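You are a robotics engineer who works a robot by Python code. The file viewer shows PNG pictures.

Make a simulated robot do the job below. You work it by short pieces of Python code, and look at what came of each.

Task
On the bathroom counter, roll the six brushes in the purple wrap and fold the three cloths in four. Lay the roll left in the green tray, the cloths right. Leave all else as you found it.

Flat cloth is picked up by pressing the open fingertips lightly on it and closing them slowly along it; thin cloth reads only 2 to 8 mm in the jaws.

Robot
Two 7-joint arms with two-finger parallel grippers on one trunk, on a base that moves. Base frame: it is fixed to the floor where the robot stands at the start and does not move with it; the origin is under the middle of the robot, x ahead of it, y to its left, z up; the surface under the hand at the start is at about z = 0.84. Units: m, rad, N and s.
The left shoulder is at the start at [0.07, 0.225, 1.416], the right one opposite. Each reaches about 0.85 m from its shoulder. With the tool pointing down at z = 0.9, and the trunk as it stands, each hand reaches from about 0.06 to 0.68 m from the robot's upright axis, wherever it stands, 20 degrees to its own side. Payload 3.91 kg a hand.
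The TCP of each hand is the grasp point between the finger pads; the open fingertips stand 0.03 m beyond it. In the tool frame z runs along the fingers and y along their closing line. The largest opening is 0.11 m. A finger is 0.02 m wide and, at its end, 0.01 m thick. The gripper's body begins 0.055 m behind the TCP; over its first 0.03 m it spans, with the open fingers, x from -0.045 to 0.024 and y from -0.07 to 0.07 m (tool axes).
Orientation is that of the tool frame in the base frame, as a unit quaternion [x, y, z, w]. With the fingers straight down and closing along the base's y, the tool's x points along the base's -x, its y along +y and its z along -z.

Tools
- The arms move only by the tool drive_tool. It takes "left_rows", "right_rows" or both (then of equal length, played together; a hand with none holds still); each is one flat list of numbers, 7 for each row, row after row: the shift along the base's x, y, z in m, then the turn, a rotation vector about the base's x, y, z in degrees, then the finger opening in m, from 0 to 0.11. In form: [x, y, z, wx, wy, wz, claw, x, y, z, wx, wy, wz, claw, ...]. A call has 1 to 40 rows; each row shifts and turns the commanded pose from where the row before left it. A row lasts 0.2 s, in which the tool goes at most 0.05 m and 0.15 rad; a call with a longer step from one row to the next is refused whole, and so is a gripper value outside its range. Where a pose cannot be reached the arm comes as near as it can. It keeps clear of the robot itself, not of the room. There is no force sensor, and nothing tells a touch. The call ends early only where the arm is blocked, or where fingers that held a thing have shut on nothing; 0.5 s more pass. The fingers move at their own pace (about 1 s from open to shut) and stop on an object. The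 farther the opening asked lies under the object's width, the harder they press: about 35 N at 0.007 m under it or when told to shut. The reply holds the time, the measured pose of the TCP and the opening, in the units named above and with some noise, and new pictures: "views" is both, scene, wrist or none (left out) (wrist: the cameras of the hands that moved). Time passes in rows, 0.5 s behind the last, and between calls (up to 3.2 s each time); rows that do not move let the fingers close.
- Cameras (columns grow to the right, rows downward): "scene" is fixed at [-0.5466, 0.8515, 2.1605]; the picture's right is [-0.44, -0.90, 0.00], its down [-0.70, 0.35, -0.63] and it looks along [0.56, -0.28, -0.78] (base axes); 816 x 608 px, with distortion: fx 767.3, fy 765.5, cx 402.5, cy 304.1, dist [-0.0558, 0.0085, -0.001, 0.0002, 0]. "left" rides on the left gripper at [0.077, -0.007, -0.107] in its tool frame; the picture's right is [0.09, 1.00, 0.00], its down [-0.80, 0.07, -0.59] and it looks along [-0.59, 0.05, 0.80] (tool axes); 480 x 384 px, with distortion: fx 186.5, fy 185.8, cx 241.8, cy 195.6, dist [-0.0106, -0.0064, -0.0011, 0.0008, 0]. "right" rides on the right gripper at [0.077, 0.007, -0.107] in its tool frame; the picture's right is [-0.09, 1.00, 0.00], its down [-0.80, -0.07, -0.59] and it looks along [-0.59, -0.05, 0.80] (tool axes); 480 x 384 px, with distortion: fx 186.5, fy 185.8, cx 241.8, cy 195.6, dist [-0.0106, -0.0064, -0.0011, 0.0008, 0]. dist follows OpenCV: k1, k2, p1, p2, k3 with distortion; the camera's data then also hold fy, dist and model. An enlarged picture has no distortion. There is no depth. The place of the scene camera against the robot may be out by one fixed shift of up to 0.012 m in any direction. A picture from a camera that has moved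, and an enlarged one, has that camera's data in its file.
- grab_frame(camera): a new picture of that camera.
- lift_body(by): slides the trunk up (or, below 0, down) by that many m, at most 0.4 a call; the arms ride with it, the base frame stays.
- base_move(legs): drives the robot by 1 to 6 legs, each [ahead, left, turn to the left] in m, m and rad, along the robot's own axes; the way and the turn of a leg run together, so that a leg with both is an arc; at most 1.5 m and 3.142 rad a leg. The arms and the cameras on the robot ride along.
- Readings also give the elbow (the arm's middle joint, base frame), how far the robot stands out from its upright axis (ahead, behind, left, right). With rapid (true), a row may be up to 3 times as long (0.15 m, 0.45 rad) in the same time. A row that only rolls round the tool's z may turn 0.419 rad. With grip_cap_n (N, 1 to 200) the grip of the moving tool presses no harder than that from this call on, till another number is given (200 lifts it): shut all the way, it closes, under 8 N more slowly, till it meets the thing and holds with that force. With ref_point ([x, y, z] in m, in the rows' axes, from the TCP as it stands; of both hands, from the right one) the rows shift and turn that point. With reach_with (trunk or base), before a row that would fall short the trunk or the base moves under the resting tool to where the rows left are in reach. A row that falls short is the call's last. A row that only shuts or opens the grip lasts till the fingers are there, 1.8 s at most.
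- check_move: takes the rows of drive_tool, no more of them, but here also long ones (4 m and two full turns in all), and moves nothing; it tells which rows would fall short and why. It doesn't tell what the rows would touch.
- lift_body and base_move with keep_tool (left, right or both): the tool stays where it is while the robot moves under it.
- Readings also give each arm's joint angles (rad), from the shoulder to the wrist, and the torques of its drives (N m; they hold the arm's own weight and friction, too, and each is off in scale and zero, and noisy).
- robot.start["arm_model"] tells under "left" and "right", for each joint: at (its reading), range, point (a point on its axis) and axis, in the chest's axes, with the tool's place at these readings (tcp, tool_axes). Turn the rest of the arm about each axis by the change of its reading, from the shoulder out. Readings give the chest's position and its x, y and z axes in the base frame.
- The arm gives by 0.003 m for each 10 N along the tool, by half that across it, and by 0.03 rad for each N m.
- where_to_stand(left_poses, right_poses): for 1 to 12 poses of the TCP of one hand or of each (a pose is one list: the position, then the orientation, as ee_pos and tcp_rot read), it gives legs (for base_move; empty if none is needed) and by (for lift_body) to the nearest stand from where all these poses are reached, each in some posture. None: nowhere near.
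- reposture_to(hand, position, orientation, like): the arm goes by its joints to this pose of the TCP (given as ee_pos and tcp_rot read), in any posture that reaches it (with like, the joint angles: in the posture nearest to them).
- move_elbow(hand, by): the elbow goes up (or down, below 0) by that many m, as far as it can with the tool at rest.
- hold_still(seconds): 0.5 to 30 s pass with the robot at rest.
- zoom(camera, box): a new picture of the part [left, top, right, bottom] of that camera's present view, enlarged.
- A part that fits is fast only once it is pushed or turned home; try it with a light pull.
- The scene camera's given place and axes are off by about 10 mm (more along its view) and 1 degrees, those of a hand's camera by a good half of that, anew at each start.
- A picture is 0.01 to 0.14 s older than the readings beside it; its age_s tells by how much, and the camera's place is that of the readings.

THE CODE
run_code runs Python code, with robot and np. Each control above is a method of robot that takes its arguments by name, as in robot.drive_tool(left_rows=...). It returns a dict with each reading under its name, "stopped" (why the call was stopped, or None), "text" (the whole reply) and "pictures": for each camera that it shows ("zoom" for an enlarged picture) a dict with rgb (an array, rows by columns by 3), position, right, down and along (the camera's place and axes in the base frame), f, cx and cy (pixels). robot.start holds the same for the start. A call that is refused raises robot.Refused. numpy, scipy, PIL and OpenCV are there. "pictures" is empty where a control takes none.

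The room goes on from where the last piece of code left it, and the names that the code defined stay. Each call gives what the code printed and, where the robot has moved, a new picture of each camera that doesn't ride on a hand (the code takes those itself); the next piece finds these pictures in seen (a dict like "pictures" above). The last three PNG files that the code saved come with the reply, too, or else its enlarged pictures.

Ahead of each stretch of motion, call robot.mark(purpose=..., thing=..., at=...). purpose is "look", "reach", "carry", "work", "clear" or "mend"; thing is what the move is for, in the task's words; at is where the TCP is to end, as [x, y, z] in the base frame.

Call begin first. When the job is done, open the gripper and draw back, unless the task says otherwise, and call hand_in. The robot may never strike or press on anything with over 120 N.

Request:
begin()

```text
The code runs in /workdir/runs/start0.
clock: 0.0
left_ee_pos: [0.3662, 0.4579, 1.1076]
left_tcp_rot: [0.0, 1.0, 0.0, -0.001]
left_grip_width: 0.11
left_joint angles: [-0.171, 1.726, -0.089, 1.909, -1.274, 0.058, 1.923]
left_joint torques: [6.71, 14.04, 7.97, -0.1, 0.17, -0.2, -0.01]
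left_elbow: [0.097, 0.522, 1.457]
right_ee_pos: [0.3684, 0.0748, 1.005]
right_tcp_rot: [0.0, 1.0, -0.001, 0.0]
right_grip_width: 0.11
right_joint angles: [0.099, -0.12, -0.757, 1.677, -0.077, -1.831, 0.838]
right_joint torques: [8.95, -7.35, 0.68, 9.21, -0.05, -0.06, 0.14]
right_elbow: [0.114, -0.175, 1.123]
trunk travel left (down, up): [-0.911, 0.029]
robot x, y, heading: [0.0024, -0.0035, -0.003]
stands out: [0.42, 0.26, 0.59, 0.28]
chest position: [0.0038, 0.0035, 1.4158]
chest axes: [[1.0, 0.0, -0.0027], [0.0, 1.0, -0.0025], [0.0027, 0.0025, 1.0]]
at 0 s; pictures: scene
```

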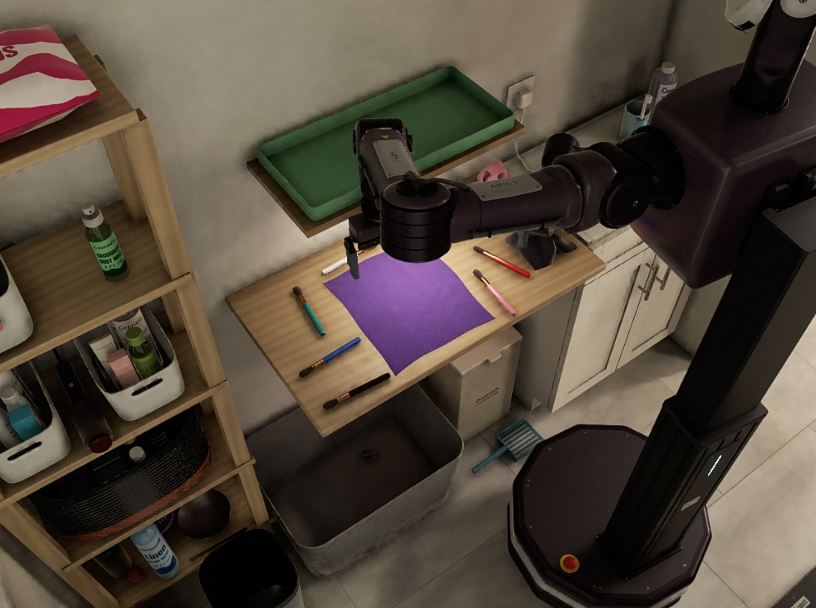

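```python
from PIL import Image
import cv2, json
print(robot.start.keys())
print(robot.start['text'])
print(json.dumps(robot.start['arm_model']))
def save(p,name,scale=1):
    im=Image.fromarray(p['rgb'])
    if scale!=1: im=im.resize((int(im.width*scale),int(im.height*scale)),Image.LANCZOS)
    im.save(name)
L0=robot.grab_frame(camera='left')['pictures']['left']
R0=robot.grab_frame(camera='right')['pictures']['right']
S0=robot.grab_frame(camera='scene')['pictures']['scene']
for p in (L0,R0,S0): print({k:v for k,v in p.items() if k!='rgb'})
save(L0,'l.png',2);save(R0,'r.png',2)
z=robot.zoom(camera='scene',box=[210,130,630,445])
Z0=z['pictures']['zoom'];print({k:v for k,v in Z0.items() if k!='rgb'},Z0['rgb'].shape)
save(Z0,'z.png')
```

```text
dict_keys(['stopped', 'text', 'clock', 'left_ee_pos', 'left_tcp_rot', 'left_grip_width', 'left_joint angles', 'left_joint torques', 'left_elbow', 'right_ee_pos', 'right_tcp_rot', 'right_grip_width', 'right_joint angles', 'right_joint torques', 'right_elbow', 'trunk travel left (down, up)', 'robot x, y, heading', 'stands out', 'chest position', 'chest axes', 'pictures', 'arm_model'])
clock: 0.0
left_ee_pos: [0.3662, 0.4579, 1.1076]
left_tcp_rot: [0.0, 1.0, 0.0, -0.001]
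left_grip_width: 0.11
left_joint angles: [-0.171, 1.726, -0.089, 1.909, -1.274, 0.058, 1.923]
left_joint torques: [6.71, 14.04, 7.97, -0.1, 0.17, -0.2, -0.01]
left_elbow: [0.097, 0.522, 1.457]
right_ee_pos: [0.3684, 0.0748, 1.005]
right_tcp_rot: [0.0, 1.0, -0.001, 0.0]
right_grip_width: 0.11
right_joint angles: [0.099, -0.12, -0.757, 1.677, -0.077, -1.831, 0.838]
right_joint torques: [8.95, -7.35, 0.68, 9.21, -0.05, -0.06, 0.14]
right_elbow: [0.114, -0.175, 1.123]
trunk travel left (down, up): [-0.911, 0.029]
robot x, y, heading: [0.0024, -0.0035, -0.003]
stands out: [0.42, 0.26, 0.59, 0.28]
chest position: [0.0038, 0.0035, 1.4158]
chest axes: [[1.0, 0.0, -0.0027], [0.0, 1.0, -0.0025], [0.0027, 0.0025, 1.0]]
{"left": {"at": [-0.17104, 1.72648, -0.08866, 1.90922, -1.27392, 0.05707, 1.92388], "range": [[-1.15192, 2.96706], [-0.40143, 2.56563], [-2.56563, 2.56563], [0.03491, 2.51327], [-1.46608, 1.46608], [-2.00713, 2.00713], [-3.00197, 3.00197]], "point": [[0.0662, 0.1515, 0.0008], [0.0662, 0.2215, 0.0009], [0.0686, 0.3104, 0.0149], [0.0934, 0.518, 0.0425], [0.3579, 0.4472, -0.039], [0.3596, 0.4515, -0.1139], [0.3598, 0.4518, -0.1689]], "axis": [[0.0, -1.0, -0.0025], [0.9858, 0.0004, -0.1676], [-0.026, -0.9875, -0.1553], [-0.2522, 0.1568, -0.9549], [-0.3457, -0.9363, -0.0625], [-0.9381, 0.3464, -0.0017], [-0.0035, -0.0044, 1.0]], "slides": [false, false, false, false, false, false, false], "tcp": [0.3603, 0.4524, -0.3039], "tool_axes": [[-1.0, 0.0007, -0.0035], [0.0007, 1.0, 0.0044], [0.0035, 0.0044, -1.0]]}, "right": {"at": [0.09896, -0.1206, -0.75695, 1.67691, -0.07679, -1.82998, 0.83863], "range": [[-1.15192, 2.96706], [-0.40143, 2.56563], [-2.56563, 2.56563], [0.03491, 2.51327], [-1.46608, 1.46608], [-2.00713, 2.00713], [-3.00197, 3.00197]], "point": [[0.0662, -0.1585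, 0.0], [0.0662, -0.2285, -0.0002], [0.0753, -0.2175, -0.0891], [0.1107, -0.178, -0.2932], [0.3138, 0.0152, -0.238], [0.3622, 0.069, -0.2184], [0.3624, 0.0693, -0.2734]], "axis": [[0.0, -1.0, -0.0025], [-0.9948, 0.0002, -0.1014], [0.1007, 0.1228, -0.9873], [0.692, -0.7216, -0.0192], [0.1759, 0.1943, -0.965], [0.7437, -0.6685, 0.0009], [0.0046, 0.0038, -1.0]], "slides": [false, false, false, false, false, false, false], "tcp": [0.363, 0.0698, -0.4084], "tool_axes": [[-1.0, 0.0, -0.0046], [0.0, 1.0, 0.0038], [0.0046, 0.0038, -1.0]]}}
{'position': array([0.2886, 0.4503, 1.2143]), 'right': array([-8.870e-02,  9.961e-01,  2.000e-04]), 'down': array([0.8025, 0.0713, 0.5924]), 'along': array([ 0.59  ,  0.0528, -0.8056]), 'f': 186.5, 'cx': 241.8, 'cy': 195.6, 'fy': 185.8, 'dist': array([-0.0106, -0.0064, -0.0011,  0.0008,  0.    ]), 'model': 'radial', 'age_s': 0.033}
{'position': array([0.291 , 0.0825, 1.1121]), 'right': array([ 8.670e-02,  9.962e-01, -7.000e-04]), 'down': array([ 0.8019, -0.0694,  0.5935]), 'along': array([ 0.5912, -0.0521, -0.8049]), 'f': 186.5, 'cx': 241.8, 'cy': 195.6, 'fy': 185.8, 'dist': array([-0.0106, -0.0064, -0.0011,  0.0008,  0.    ]), 'model': 'radial', 'age_s': 0.031}
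{'position': array([-0.5466,  0.8515,  2.1605]), 'right': array([-0.4445, -0.8958,  0.    ]), 'down': array([-0.6976,  0.3462, -0.6273]), 'along': array([ 0.5619, -0.2788, -0.7788]), 'f': 767.3, 'cx': 402.5, 'cy': 304.1, 'fy': 765.5, 'dist': array([-0.0558,  0.0085, -0.001 ,  0.0002,  0.    ]), 'model': 'radial', 'age_s': 0.035}
{'position': array([-0.5466,  0.8515,  2.1605]), 'right': array([-0.4445, -0.8958,  0.    ]), 'down': array([-0.6976,  0.3462, -0.6273]), 'along': array([ 0.5619, -0.2788, -0.7788]), 'f': 1461.4, 'cx': 374.1, 'cy': 334.4, 'age_s': 0.035} (606, 816, 3)
at 0 s; pictures: l.png, r.png, z.png
```

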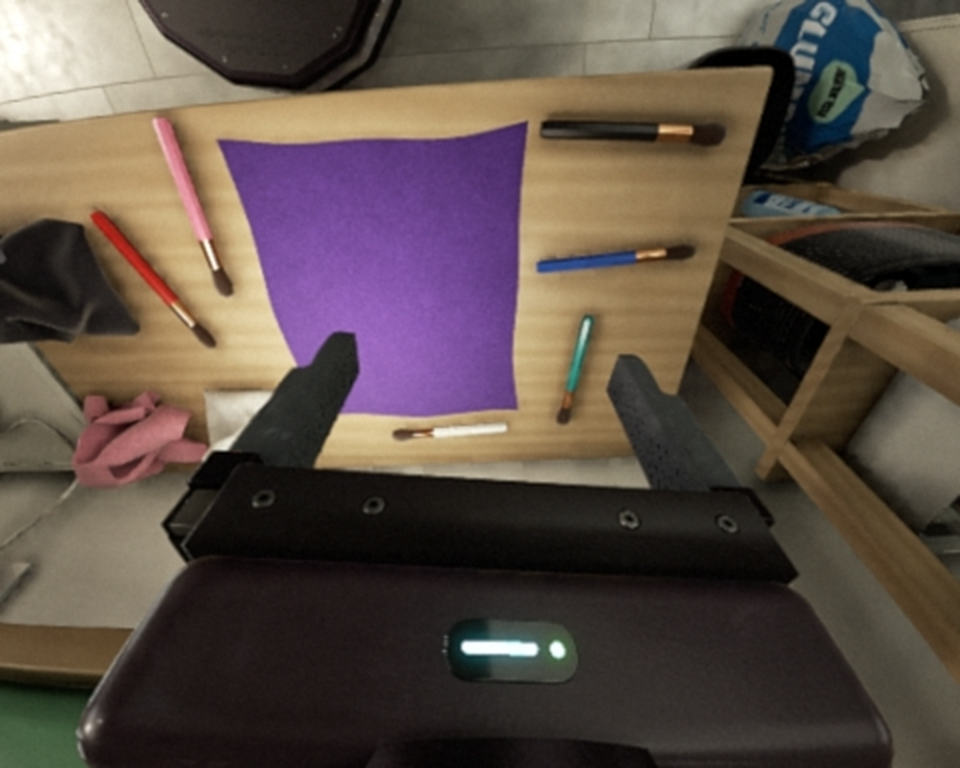

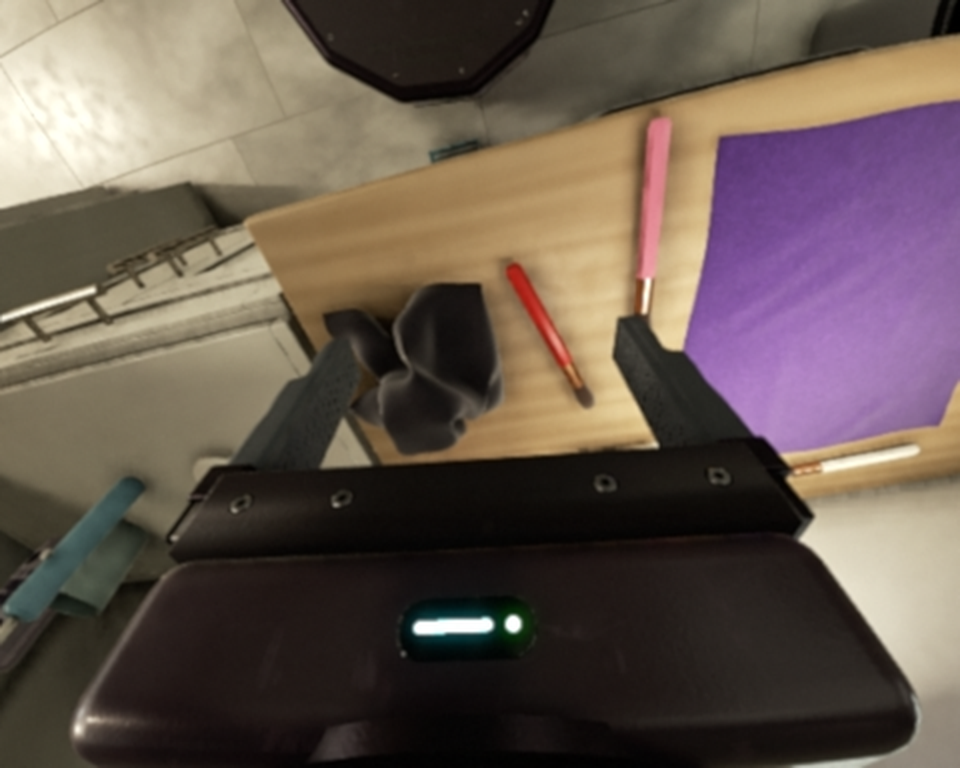

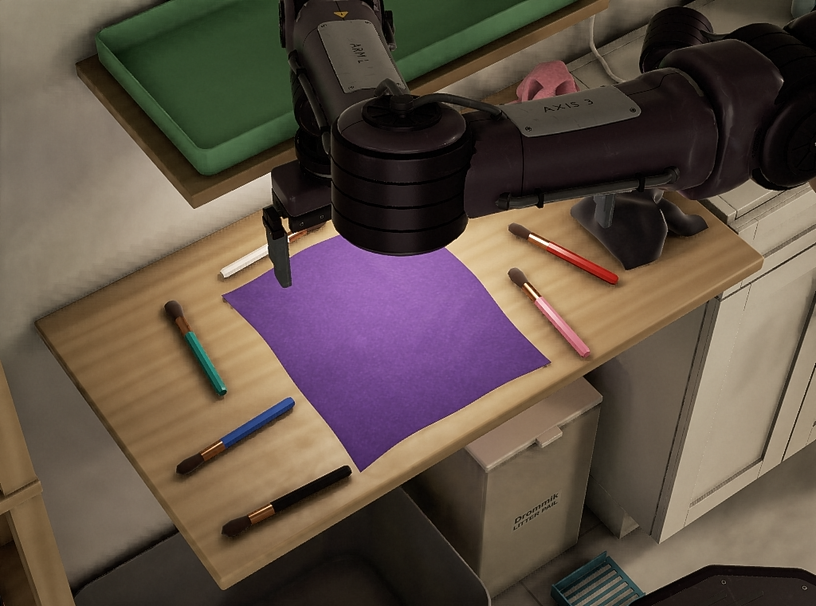

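```python
from scipy.spatial.transform import Rotation as Rot
def Rm(p): return np.array([p['right'],p['down'],p['along']],float)
def proj(p,P):
    P=np.asarray(P,float); q=(P-p['position'])@Rm(p).T
    x=q[...,0]/q[...,2]; y=q[...,1]/q[...,2]
    if 'dist' in p and p['dist'] is not None:
        k1,k2,p1,p2,k3=p['dist']; r2=x*x+y*y; f=1+k1*r2+k2*r2*r2+k3*r2**3
        x,y=x*f+2*p1*x*y+p2*(r2+2*x*x), y*f+p1*(r2+2*y*y)+2*p2*x*y
    return np.stack([p['f']*x+p['cx'],p.get('fy',p['f'])*y+p['cy']],-1)
def ray(p,uv):
    u,v=uv
    x=(u-p['cx'])/p['f']; y=(v-p['cy'])/p.get('fy',p['f'])
    if 'dist' in p and p['dist'] is not None:
        k1,k2,p1,p2,k3=p['dist']; x0,y0=x,y
        for i in range(20):
            r2=x*x+y*y; f=1+k1*r2+k2*r2*r2+k3*r2**3
            x=(x0-(2*p1*x*y+p2*(r2+2*x*x)))/f; y=(y0-(p1*(r2+2*y*y)+2*p2*x*y))/f
    d=np.array([x,y,1])@Rm(p); return d/np.linalg.norm(d)
def bp(p,uv,z=0.84):
    d=ray(p,uv); o=np.asarray(p['position']); return o+d*(z-o[2])/d[2]
def tri(*obs):
    A=np.zeros((3,3));b=np.zeros(3)
    for p,uv in obs:
        d=ray(p,uv);M=np.eye(3)-np.outer(d,d);A+=M;b+=M@p['position']
    X=np.linalg.solve(A,b)
    return X,[np.round(proj(p,X)-np.array(uv),1) for p,uv in obs]
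def ortho(p,x0=0.2,x1=0.8,y0=-0.2,y1=0.8,z=0.84,res=0.001,grid=0.05,name=None,gain=1.0):
    # up = +x, left = +y
    xs=np.arange(x1,x0,-res); ys=np.arange(y1,y0,-res)
    X,Y=np.meshgrid(xs,ys,indexing='ij'); P=np.stack([X,Y,np.full_like(X,z)],-1)
    uv=proj(p,P).astype(np.float32)
    q=(P-p['position'])@Rm(p).T
    bad=(q[...,2]<=0.01)|(np.hypot(q[...,0],q[...,1])/np.maximum(q[...,2],1e-6)>1.9)
    uv[bad]=-100
    im=cv2.remap(np.ascontiguousarray(p['rgb']),uv[...,0],uv[...,1],cv2.INTER_CUBIC)
    if gain!=1.0: im=(255*(im/255.)**(1/gain)).astype(np.uint8)
    if grid:
        ov=im.copy()
        for gx in np.arange(np.ceil(x0/grid)*grid,x1,grid):
            r=int(round((x1-gx)/res)); cv2.line(ov,(0,r),(im.shape[1],r),(0,255,255),1)
        for gy in np.arange(np.ceil(y0/grid)*grid,y1,grid):
            c=int(round((y1-gy)/res)); cv2.line(ov,(c,0),(c,im.shape[0]),(0,255,255),1)
        im=cv2.addWeighted(im,0.75,ov,0.25,0)
        for gx in np.arange(np.ceil(x0/grid)*grid,x1,grid):
            r=int(round((x1-gx)/res)); cv2.putText(im,'%.2f'%gx,(2,r-2),0,0.4,(255,255,0),1)
        for gy in np.arange(np.ceil(y0/grid)*grid,y1,grid):
            c=int(round((y1-gy)/res)); cv2.putText(im,'%.2f'%gy,(c+2,12),0,0.4,(255,255,0),1)
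    if name: Image.fromarray(im).save(name)
    return im
ortho(L0,name='ol.png');ortho(R0,name='or.png');ortho(Z0,name='oz.png')
```

```text
at 0 s; pictures: ol.png, or.png, oz.png
```

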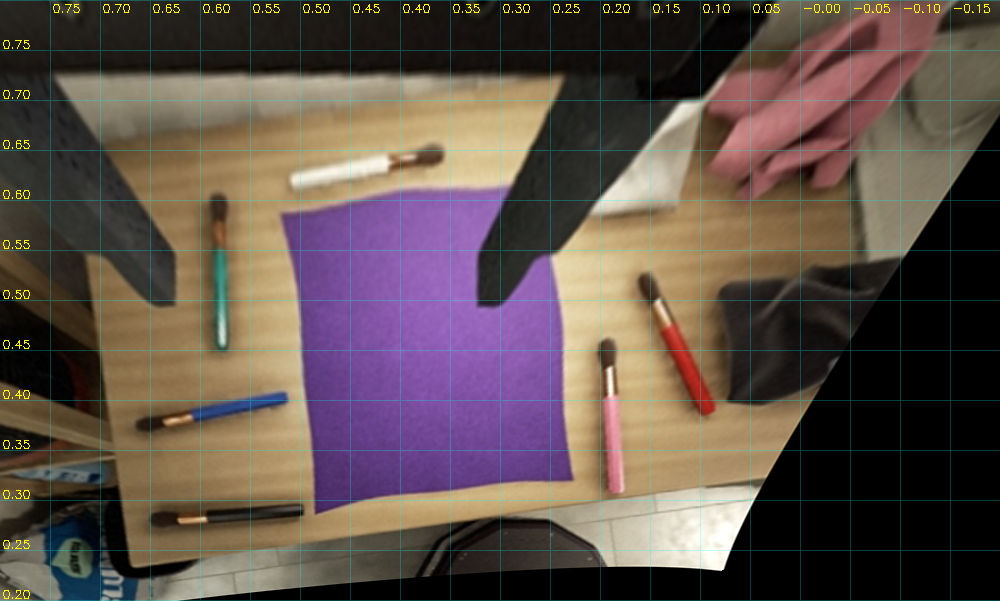

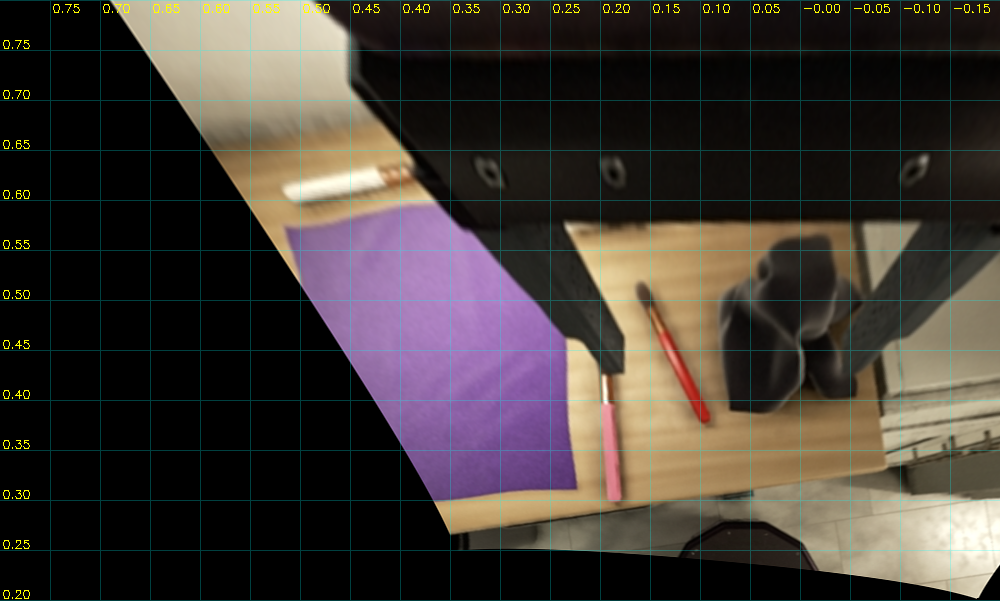

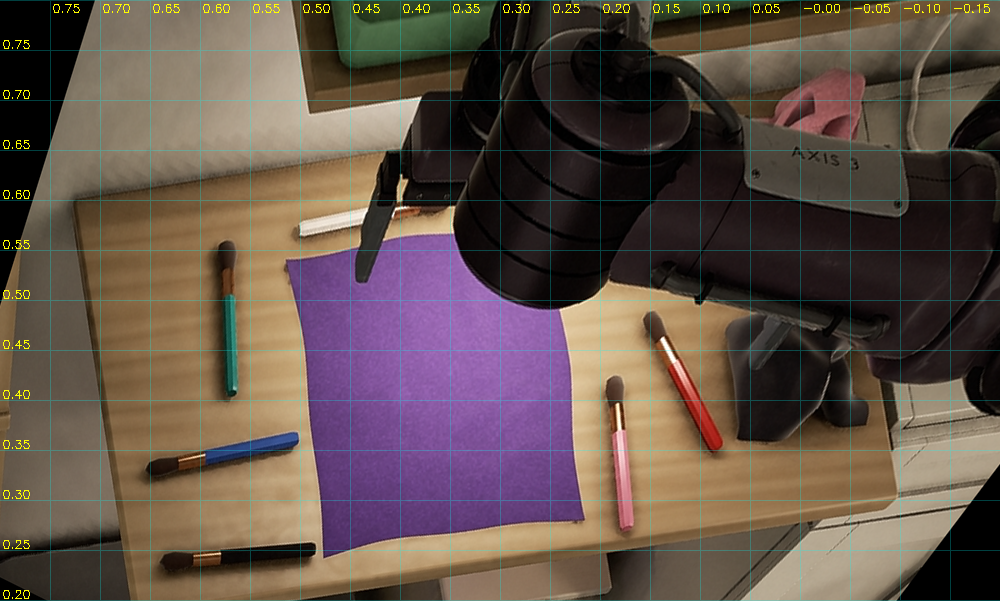

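```python
def zm(cam,box,name=None):
    p=robot.zoom(camera=cam,box=box)['pictures']['zoom']
    if name: save(p,name)
    return p
ZL1=zm('left',[0,90,160,260],'a.png')
ZR1=zm('right',[130,100,290,240],'b.png')
ZS1=zm('scene',[230,40,560,280],'c.png')
print(ZL1['rgb'].shape)
```

```text
(384, 480, 3)
at 0 s; pictures: a.png, b.png, c.png
```

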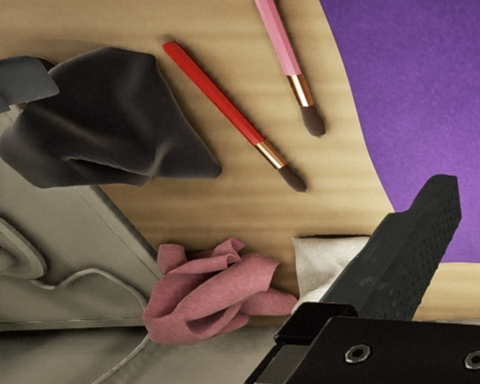

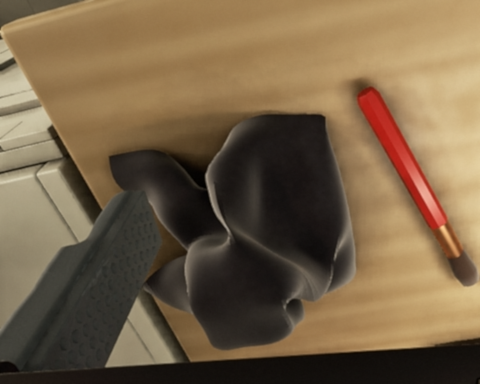

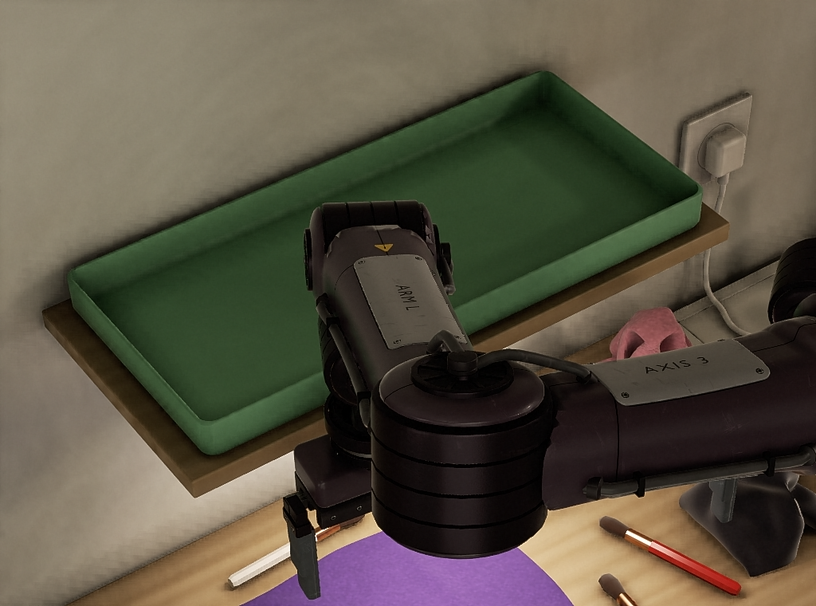

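```python
import time,datetime
def hires(cam,k=3,box=None):
    # tiles of enlarged pictures -> one big undistorted pinhole picture
    W,H=(816,608) if cam=='scene' else (480,384)
    if box is None: box=[0,0,W,H]
    tw,th=W/k,H/k
    nx=int(np.ceil((box[2]-box[0])/tw-1e-6)); ny=int(np.ceil((box[3]-box[1])/th-1e-6))
    tiles=[]
    for j in range(ny):
        for i in range(nx):
            l=min(box[0]+i*tw,W-tw); t=min(box[1]+j*th,H-th)
            tiles.append(robot.zoom(camera=cam,box=[int(round(l)),int(round(t)),int(round(l+tw)),int(round(t+th))])['pictures']['zoom'])
    return tiles
t=time.time()
TL0=hires('left',3,[0,0,480,256])
print(time.time()-t)
for p in TL0: print(p['f'],p['cx'],p['cy'],p['rgb'].shape,p['position'],p['along'])
def orthoT(tiles,x0=0.2,x1=0.8,y0=-0.2,y1=0.8,z=0.84,res=0.001,grid=0.05,name=None,gain=1.0,marks=None):
    if isinstance(tiles,dict): tiles=[tiles]
    xs=x1-res*np.arange(int(round((x1-x0)/res))); ys=y1-res*np.arange(int(round((y1-y0)/res)))
    X,Y=np.meshgrid(xs,ys,indexing='ij'); P=np.stack([X,Y,np.full_like(X,z)],-1)
    im=np.zeros(X.shape+(3,),np.uint8)
    for p in tiles:
        uv=proj(p,P).astype(np.float32); q=(P-p['position'])@Rm(p).T
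        h,w=p['rgb'].shape[:2]
        ok=(q[...,2]>0.01)&(np.hypot(q[...,0],q[...,1])/np.maximum(q[...,2],1e-6)<1.9)&(uv[...,0]>=-2.5)&(uv[...,0]<=w+1.5)&(uv[...,1]>=-2.5)&(uv[...,1]<=h+1.5)
        uv[~ok]=0
        t=cv2.remap(np.ascontiguousarray(p['rgb']),uv[...,0],uv[...,1],cv2.INTER_CUBIC,borderMode=cv2.BORDER_REPLICATE)
        im[ok]=t[ok]
    if gain!=1.0: im=(255*(im/255.)**(1/gain)).astype(np.uint8)
    if grid:
        ov=im.copy()
        gxs=np.arange(np.ceil(x0/grid-1e-6)*grid,x1,grid); gys=np.arange(np.ceil(y0/grid-1e-6)*grid,y1,grid)
        for gx in gxs:
            r=int(round((x1-gx)/res)); cv2.line(ov,(0,r),(im.shape[1],r),(0,255,255),1)
        for gy in gys:
            c=int(round((y1-gy)/res)); cv2.line(ov,(c,0),(c,im.shape[0]),(0,255,255),1)
        im=cv2.addWeighted(im,0.75,ov,0.25,0)
        for gx in gxs:
            r=int(round((x1-gx)/res)); cv2.putText(im,'%.2f'%gx,(2,r-2),0,0.4,(255,255,0),1)
        for gy in gys:
            c=int(round((y1-gy)/res)); cv2.putText(im,'%.2f'%gy,(c+2,12),0,0.4,(255,255,0),1)
    if marks is not None:
        for m in marks: cv2.drawMarker(im,(int(round((y1-m[1])/res)),int(round((x1-m[0])/res))),(255,0,0),cv2.MARKER_CROSS,10,1)
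    if name: Image.fromarray(im).save(name)
    return im
TR0=hires('right',3,[0,0,480,256])
TS0=hires('scene',4,[210,150,618,454])
print(time.time()-t)
orthoT(TL0,name='ol.png',y0=-0.15,y1=0.75,res=0.00075);orthoT(TR0,name='or.png',y0=-0.15,y1=0.75,res=0.00075);orthoT(TS0,name='oz.png',y0=-0.15,y1=0.75,res=0.00075);
```

```text
4.796667098999023
462.3 683.7 552.2 (384, 480, 3) [0.2886 0.4503 1.2143] [ 0.59    0.0528 -0.8056]
538.1 246.1 579.8 (384, 480, 3) [0.2886 0.4503 1.2143] [ 0.59    0.0528 -0.8056]
475.4 -198.4 557.2 (384, 480, 3) [0.2886 0.4503 1.2143] [ 0.59    0.0528 -0.8056]
518.9 708.1 201.2 (384, 480, 3) [0.2886 0.4503 1.2143] [ 0.59    0.0528 -0.8056]
554.8 245.6 202.4 (384, 480, 3) [0.2886 0.4503 1.2143] [ 0.59    0.0528 -0.8056]
527.1 -221.5 201.3 (384, 480, 3) [0.2886 0.4503 1.2143] [ 0.59    0.0528 -0.8056]
15.478315830230713
at 0 s; pictures: ol.png, or.png, oz.png
```

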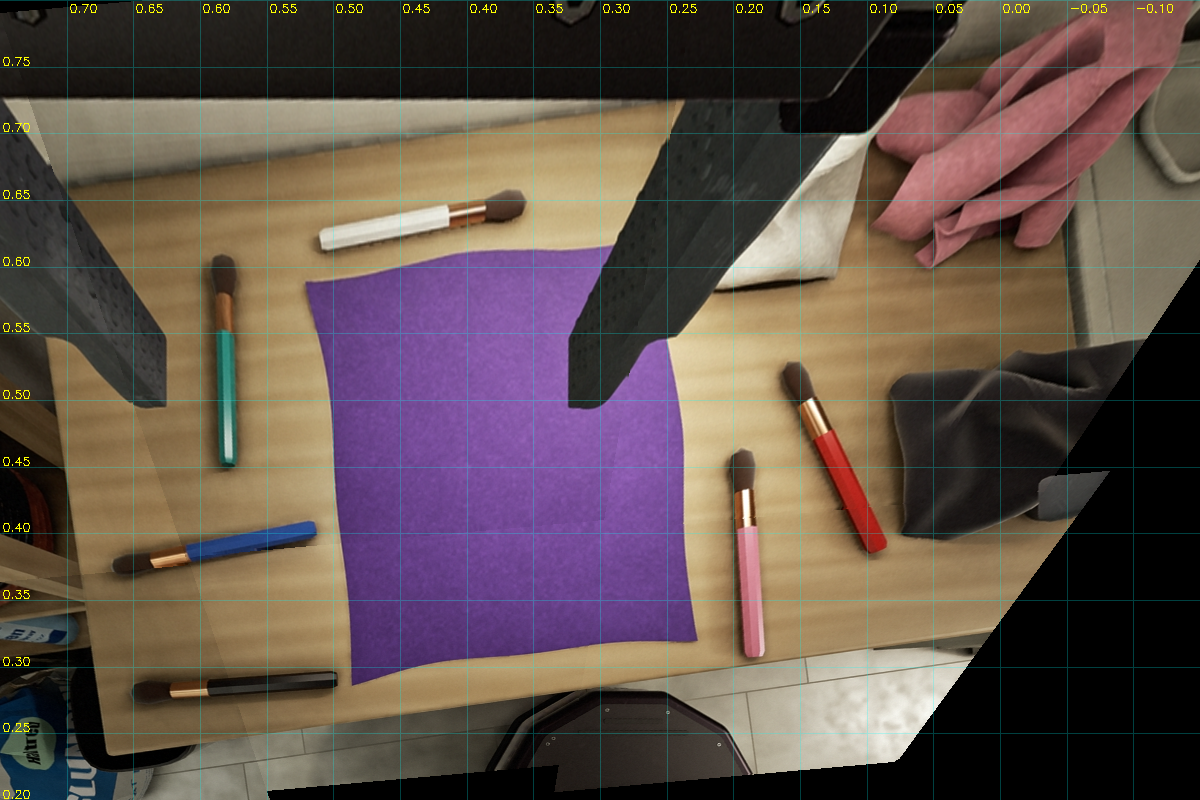

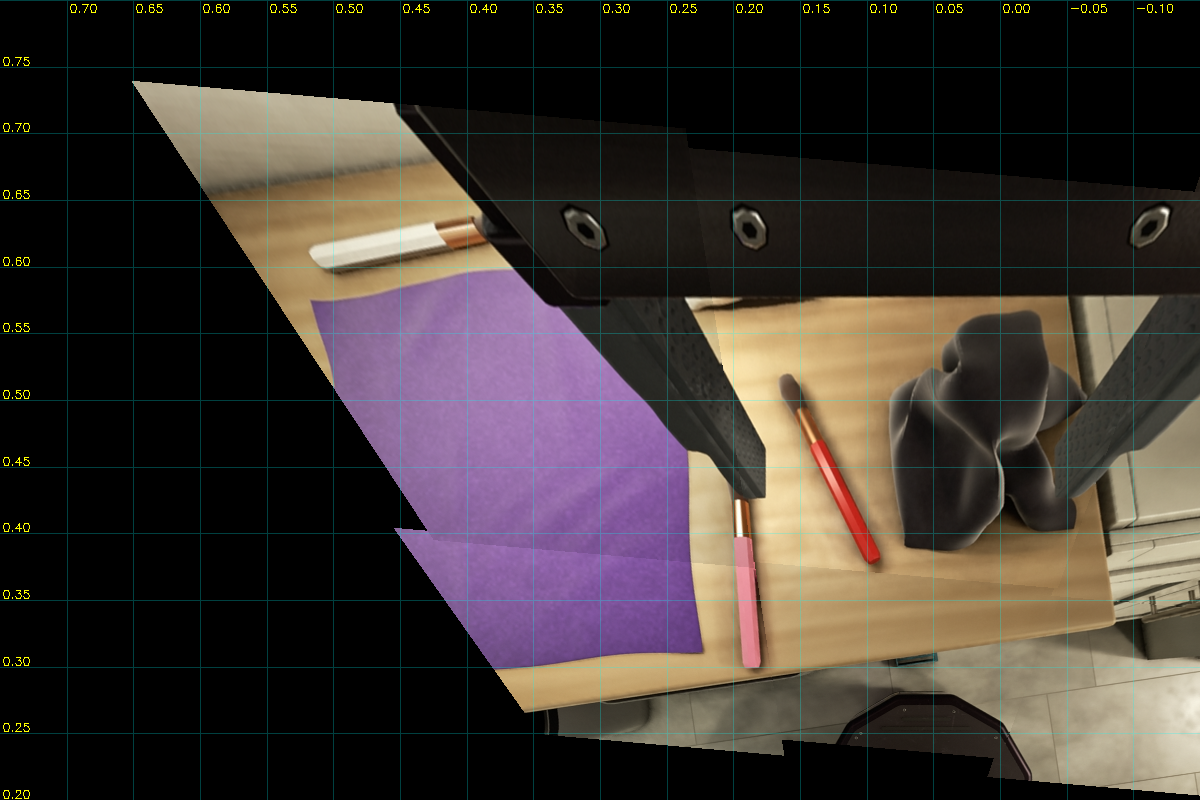

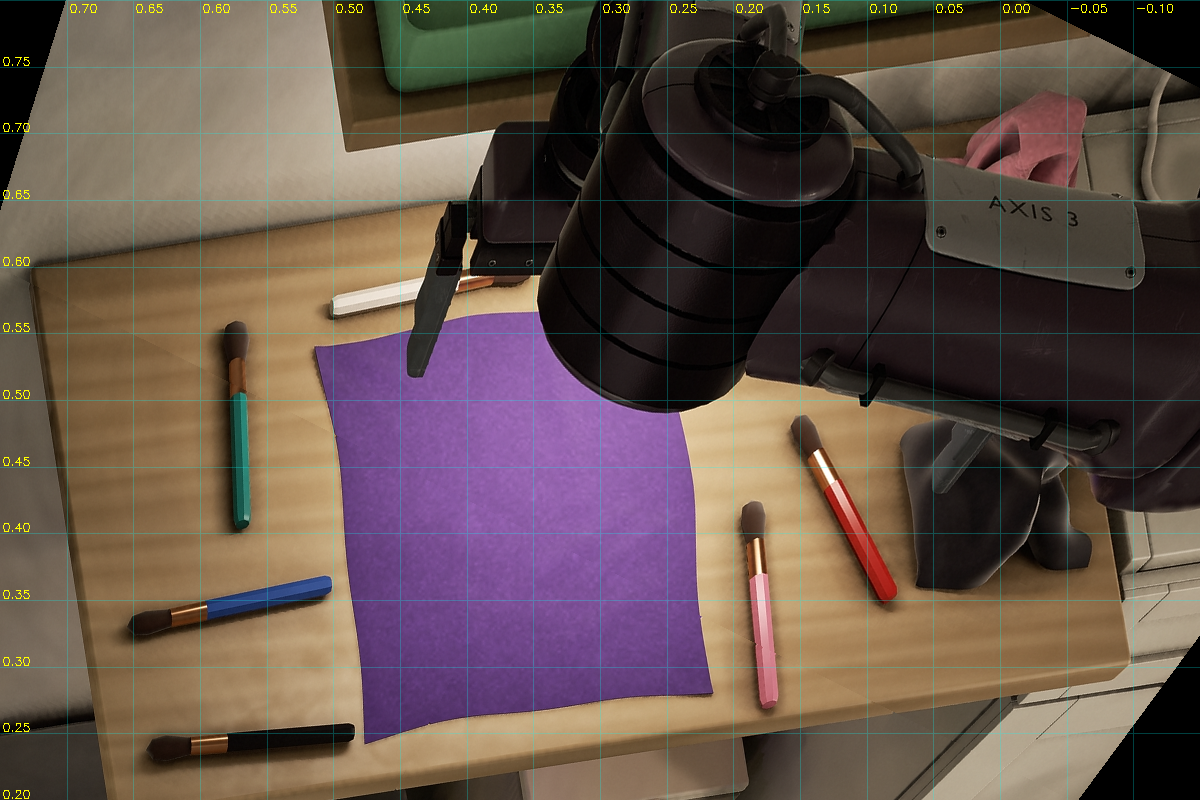

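```python
from scipy.optimize import least_squares
def o2w(px,x1=0.8,y1=0.75,res=0.00075,z=0.84): return np.array([x1-px[1]*res,y1-px[0]*res,z])
F={'left':dict(NR=(697,640),FL=(306,282),NL=(352,685),pink=(747,527),red=(823,431),white=(449,216),teal=(225,332),blue=(188,553),black=(208,688),grey=(904,535)),
'right':dict(NR=(703,653),FL=(311,300),pink=(743,537),red=(817,442),white=(438,235),grey=(905,546),tNR=(1114,623)),
'scene':dict(NR=(712,693),FL=(315,347),NL=(365,743),pink=(758,574),red=(829,483),teal=(238,393),blue=(207,611),black=(228,742),grey=(917,585),tNR=(1129,660))}
cams0={'left':L0,'right':R0,'scene':S0}
OBS=[] # (cam, pos, R, dir in camera axes, name, sigma rad)
def addobs(cam,p,W,name,sig):
    d=W-p['position']; d=d/np.linalg.norm(d); OBS.append((cam,np.array(p['position']),Rm(p),Rm(p)@d,name,sig))
for c in F:
    for n,px in F[c].items(): addobs(c,cams0[c],o2w(px),n,0.0008 if c=='scene' else 0.003)
HZ=dict(NR=0.001,FL=0.001,NL=0.001,tNR=-0.001,pink=0.007,red=0.007,white=0.007,teal=0.007,blue=0.007,black=0.007)
KNOWN={}
CORR={c:np.zeros(6) for c in cams0}
def BA(zprior=(0.84,0.005),verbose=True):
    names=sorted(set(o[4] for o in OBS)); cn=['left','right','scene']
    X0=[]
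    for n in names:
        o=[o for o in OBS if o[4]==n][0]; d=o[3]@o[2]; X0.append(KNOWN[n] if n in KNOWN else o[1]+d*(0.84-o[1][2])/d[2])
    def res(v):
        C={c:v[6*i:6*i+6] for i,c in enumerate(cn)}; zt=v[18]; X=v[19:].reshape(-1,3); r=[]
        for c,pos,R,d,n,s in OBS:
            q=R@(X[names.index(n)]-pos)-C[c][:3]; q=Rot.from_rotvec(C[c][3:]).inv().apply(q); q/=np.linalg.norm(q)
            r+=list((q-d)/s)
        for c in cn:
            k=1 if c=='scene' else 0.55
            r+=list(C[c][:3]/(k*np.array([0.009,0.009,0.012])))+list(C[c][3:]/(k*0.012))
        r.append((zt-zprior[0])/zprior[1])
        for n in names:
            if n in HZ: r.append((X[names.index(n),2]-zt-HZ[n])/0.0015)
            if n in KNOWN: r+=list((X[names.index(n)]-KNOWN[n])/0.0015)
        return np.array(r)
    v0=np.r_[np.zeros(18),0.84,np.ravel(X0)]
    s=least_squares(res,v0,loss='soft_l1',f_scale=2)
    for i,c in enumerate(cn): CORR[c]=s.x[6*i:6*i+6]
    cov=np.linalg.inv(s.jac.T@s.jac); sd=np.sqrt(np.diag(cov))
    PTS={n:s.x[19+3*i:22+3*i] for i,n in enumerate(names)}
    if verbose:
        print('cost',s.cost,'zt',s.x[18],sd[18])
        for i,c in enumerate(cn): print(c,np.round(CORR[c],4),np.round(sd[6*i:6*i+6],4))
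        for i,n in enumerate(names): print(n,np.round(PTS[n],4),np.round(sd[19+3*i:22+3*i],4))
    return PTS,s.x[18]
def cor(p,cam):
    if isinstance(p,list): return [cor(q,cam) for q in p]
    q=dict(p); R=Rm(p); c=CORR[cam]
    q['position']=np.array(p['position'])+c[:3]@R
    R2=Rot.from_rotvec(c[3:]).inv().as_matrix()@R
    q['right'],q['down'],q['along']=R2
    return q
np.set_printoptions(suppress=True,linewidth=160)
PTS,ZT=BA()
a=zm('left',[0,256,160,384],'a.png')
b=zm('left',[120,130,360,322],'b.png')
```

```text
cost 6.309883096786434 zt 0.8377272925860192 0.0039026384388761476
left [-0.0003 -0.0039 -0.0045  0.0041  0.0026 -0.005 ] [0.0038 0.004  0.004  0.0058 0.0053 0.0048]
right [-0.0002  0.0032 -0.0003 -0.001  -0.0023  0.002 ] [0.0041 0.0039 0.0041 0.0059 0.0049 0.005 ]
scene [-0.0063 -0.0043  0.003   0.0107 -0.01    0.013 ] [0.0081 0.008  0.0108 0.0049 0.005  0.0047]
FL [0.5822 0.5211 0.8386] [0.0057 0.0044 0.0041]
NL [0.2785 0.4853 0.8383] [0.0045 0.0039 0.0041]
NR [0.3137 0.224  0.8384] [0.0045 0.0039 0.004 ]
black [0.2759 0.5909 0.8449] [0.0046 0.0043 0.0041]
blue [0.3759 0.606  0.845 ] [0.0048 0.0044 0.0041]
grey [0.3937 0.0701 0.8402] [0.0048 0.0043 0.0047]
pink [0.3991 0.1911 0.8445] [0.0046 0.0039 0.004 ]
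red [0.4696 0.1359 0.8444] [0.005  0.0041 0.0041]
tNR [ 0.3359 -0.0898  0.837 ] [0.0048 0.0052 0.0042]
teal [0.5413 0.5806 0.8446] [0.0056 0.0045 0.0042]
white [0.6245 0.4153 0.8454] [0.006  0.0043 0.0041]
at 0 s; pictures: a.png, b.png
```

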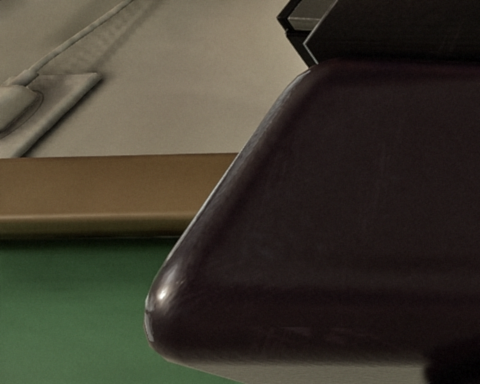

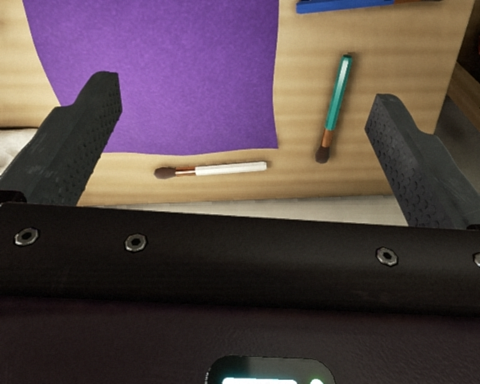

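```python
Sc=cor(S0,'scene'); ZS1c=cor(ZS1,'scene'); ac=cor(a,'left')
def o2c(px,cam,z=None):
    uv=proj(cams0[cam],o2w(px)); return bp(cor(cams0[cam],cam),uv,ZT if z is None else z)
tFL=o2c((33,268),'scene'); tB2=o2c((440,205),'scene'); tB3=o2c((1030,116),'scene');tNL=o2c((107,753),'left'); 
print(tFL,tB2,tB3,tNL,o2c((75,187),'left'),o2c((680,100),'left'))
tNR=PTS['tNR']
e=(tNL-tNR)[:2];e/=np.linalg.norm(e); print('along',e,np.degrees(np.arctan2(-e[0],e[1])))
nrm=np.array([e[1],-e[0]])
print('front',nrm@tNL[:2],nrm@tNR[:2],'back',nrm@tFL[:2],nrm@tB2[:2],'side',e@tNL[:2],e@tFL[:2],e@tNR[:2])
for z in [1.06,1.08,1.1,1.12,1.14,1.16,1.18]:
    P=[bp(ZS1c,uv,z) for uv in [(43,310),(193,485),(728,225)]]
    Q=[bp(ac,uv,z) for uv in [(0,218),(200,216)]]
    print(z,[np.round([nrm@p[:2],e@p[:2]],3) for p in P],[np.round([nrm@p[:2],e@p[:2]],3) for p in Q])
```

```text
[0.64632494 0.73475614 0.83772729] [0.6911318  0.42517644 0.83772729] [ 0.75403358 -0.0217939   0.83772729] [0.22623071 0.67037082 0.83772729] [0.65297545 0.6959168  0.83772729] [0.72151062 0.24001969 0.83772729]
along [-0.14273603  0.98976079] 8.206199379047145
front 0.3196003518409695 0.3196003518409695 back 0.7445832559451283 0.744743153932309 side 0.631215481050986 0.6349789689860871 -0.13679655320686895
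1.06 [array([0.878, 0.468]), array([0.607, 0.47 ]), array([ 0.61 , -0.108])] [array([ 0.883, -0.31 ]), array([ 0.887, -0.104])]
1.08 [array([0.854, 0.477]), array([0.589, 0.478]), array([ 0.591, -0.089])] [array([ 0.814, -0.218]), array([ 0.817, -0.039])]
1.1 [array([0.831, 0.485]), array([0.57 , 0.487]), array([ 0.573, -0.071])] [array([ 0.745, -0.126]), array([0.747, 0.026])]
1.12 [array([0.807, 0.493]), array([0.552, 0.495]), array([ 0.554, -0.052])] [array([ 0.675, -0.034]), array([0.678, 0.092])]
1.14 [array([0.784, 0.501]), array([0.533, 0.503]), array([ 0.536, -0.033])] [array([0.606, 0.057]), array([0.608, 0.157])]
1.16 [array([0.76, 0.51]), array([0.515, 0.511]), array([ 0.517, -0.014])] [array([0.537, 0.149]), array([0.538, 0.223])]
1.18 [array([0.737, 0.518]), array([0.496, 0.52 ]), array([0.498, 0.004])] [array([0.468, 0.241]), array([0.468, 0.288])]
at 0 s; pictures: none, as the robot has not moved
```

```python
TH=np.arctan2(nrm[1],nrm[0]); print(TH)
RC=Rot.from_euler('z',TH)   # counter frame -> base frame
def W(u,v,z): return RC.apply([u,v,z])
def C(p): return RC.inv().apply(p)
def toC(p):
    if isinstance(p,list): return [toC(q) for q in p]
    q=dict(p)
    for k in ('position','right','down','along'): q[k]=C(np.array(p[k],float))
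    return q
orthoT(toC(Sc),x0=-0.5,x1=1.0,y0=-0.7,y1=1.3,z=0,res=0.002,grid=0.1,name='a.png',gain=1.8)
for z in (1.19,1.2,1.21,1.22): print(z,[np.round(C(bp(ZS1c,uv,z))[:2],3) for uv in [(70,272),(208,424),(702,188),(545,70)]])
print('tray foot',np.round(C(bp(ZS1c,(211,455),1.168)),3),np.round(C(bp(ZS1c,(699,222),1.168)),3))
for z in (0,0.4,0.8,1.2,1.4,1.5,1.6): print(z,[np.round(C(bp(Sc,uv,z))[:2],3) for uv in [(143,115),(190,280),(228,385),(252,465),(268,525)]])
r=robot.check_move(left_rows=[0.0,0.1,-0.23,0,0,0,0.05]); print(r['text']); print(r.keys())
```

```text
0.14322519823948685
1.19 [array([0.755, 0.482]), array([0.536, 0.482]), array([ 0.54 , -0.001]), array([0.755, 0.001])]
1.2 [array([0.743, 0.487]), array([0.526, 0.487]), array([0.53 , 0.008]), array([0.743, 0.01 ])]
1.21 [array([0.731, 0.491]), array([0.516, 0.491]), array([0.52 , 0.018]), array([0.731, 0.02 ])]
1.22 [array([0.719, 0.496]), array([0.506, 0.496]), array([0.51 , 0.027]), array([0.719, 0.029])]
tray foot [0.527 0.488 1.168] [0.527 0.01  1.168]
0 [array([2.716, 0.268]), array([1.633, 0.523]), array([1.12 , 0.619]), array([0.805, 0.693]), array([0.601, 0.748])]
0.4 [array([2.137, 0.389]), array([1.255, 0.597]), array([0.837, 0.675]), array([0.58 , 0.736]), array([0.414, 0.78 ])]
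0.8 [array([1.558, 0.511]), array([0.876, 0.671]), array([0.553, 0.731]), array([0.355, 0.778]), array([0.226, 0.813])]
1.2 [array([0.979, 0.632]), array([0.498, 0.745]), array([0.27 , 0.788]), array([0.13 , 0.821]), array([0.039, 0.845])]
1.4 [array([0.69 , 0.692]), array([0.309, 0.782]), array([0.128, 0.816]), array([0.017, 0.842]), array([-0.055,  0.861])]
1.5 [array([0.545, 0.723]), array([0.214, 0.801]), array([0.057, 0.83 ]), array([-0.039,  0.853]), array([-0.102,  0.87 ])]
1.6 [array([0.4  , 0.753]), array([0.119, 0.819]), array([-0.014,  0.844]), array([-0.096,  0.863]), array([-0.149,  0.878])]
every row is in reach
dict_keys(['stopped', 'text', 'every row is in reach', 'pictures'])
at 0 s; pictures: scene, a.png
```

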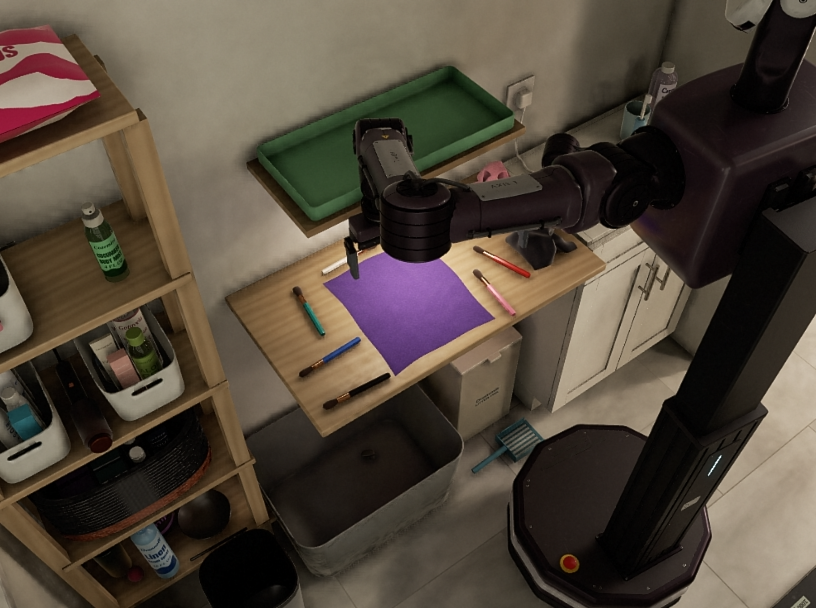

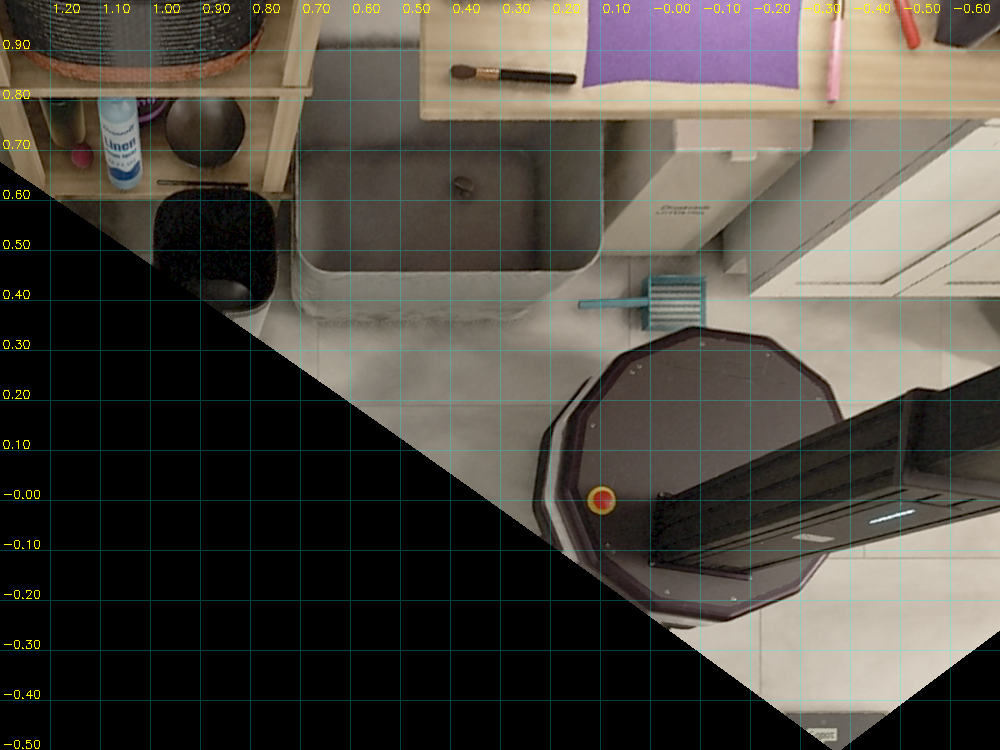

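```python
AM=robot.start['arm_model']
def fk(h,q):
    m=AM[h]; R=np.eye(3); t=np.zeros(3); pts=[];axs=[]
    for i in range(7):
        p=np.array(m['point'][i]); a=np.array(m['axis'][i]); a=a/np.linalg.norm(a)
        pts.append(R@p+t); axs.append(R@a)
        Ri=Rot.from_rotvec(a*(q[i]-m['at'][i])).as_matrix()
        t=t+R@(p-Ri@p); R=R@Ri
    return R@np.array(m['tcp'])+t, R@np.array(m['tool_axes']).T, np.array(pts), np.array(axs)
def tool(yaw=0,tilt=0,lean=0):
    # counter frame. yaw about z from (x=-u,y=+v,z=down); tilt>0: fingers point toward the wall; lean>0: fingers point to +v
    return Rot.from_euler('x',lean,degrees=True)*Rot.from_euler('y',-tilt,degrees=True)*Rot.from_euler('z',yaw,degrees=True)*Rot.from_quat([0,1,0,0])
def ik(h,p,R,chest,q0,elz=None):
    lo,hi=np.array(AM[h]['range']).T
    def f(q):
        a,b,pts,_=fk(h,q)
        r=list((a+chest-p)*100)+list(Rot.from_matrix(b@R.as_matrix().T).as_rotvec()*20)+list((q-q0)*0.02)
        if elz is not None: r.append((pts[3,2]+chest[2]-elz)*1.0)
        return r
    s=least_squares(f,np.clip(q0,lo+0.02,hi-0.02),bounds=(lo+0.01,hi-0.01))
    a,b,pts,_=fk(h,s.x)
    return s.x,np.linalg.norm(a+chest-p),np.degrees(Rot.from_matrix(b@R.as_matrix().T).magnitude()),pts+chest
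qd={'left':np.array([0.3,0.2,0.2,1.4,0,-1.5,0]),'right':np.array([0.3,0.2,-0.2,1.4,0,-1.5,0])}
for h in qd: 
    a,b,pts,ax=fk(h,np.array([0,0,0,1.57,0,0,0])); print(h,np.round(a,3),np.round(b,2),np.round(pts,3))
```

```text
left [ 0.637  0.222 -0.318] [[ 0. -0.  1.]
 [ 0.  1.  0.]
 [-1.  0.  0.]] [[ 0.066  0.152  0.001]
 [ 0.066  0.221  0.001]
 [ 0.067  0.222 -0.089]
 [ 0.087  0.222 -0.299]
 [ 0.372  0.222 -0.319]
 [ 0.447  0.222 -0.318]
 [ 0.502  0.222 -0.318]]
right [ 0.637 -0.228 -0.319] [[ 0. -0.  1.]
 [ 0.  1.  0.]
 [-1.  0.  0.]] [[ 0.066 -0.158  0.   ]
 [ 0.066 -0.229 -0.   ]
 [ 0.066 -0.228 -0.09 ]
 [ 0.087 -0.228 -0.3  ]
 [ 0.372 -0.228 -0.32 ]
 [ 0.447 -0.228 -0.319]
 [ 0.502 -0.228 -0.319]]
at 0 s; pictures: none, as the robot has not moved
```

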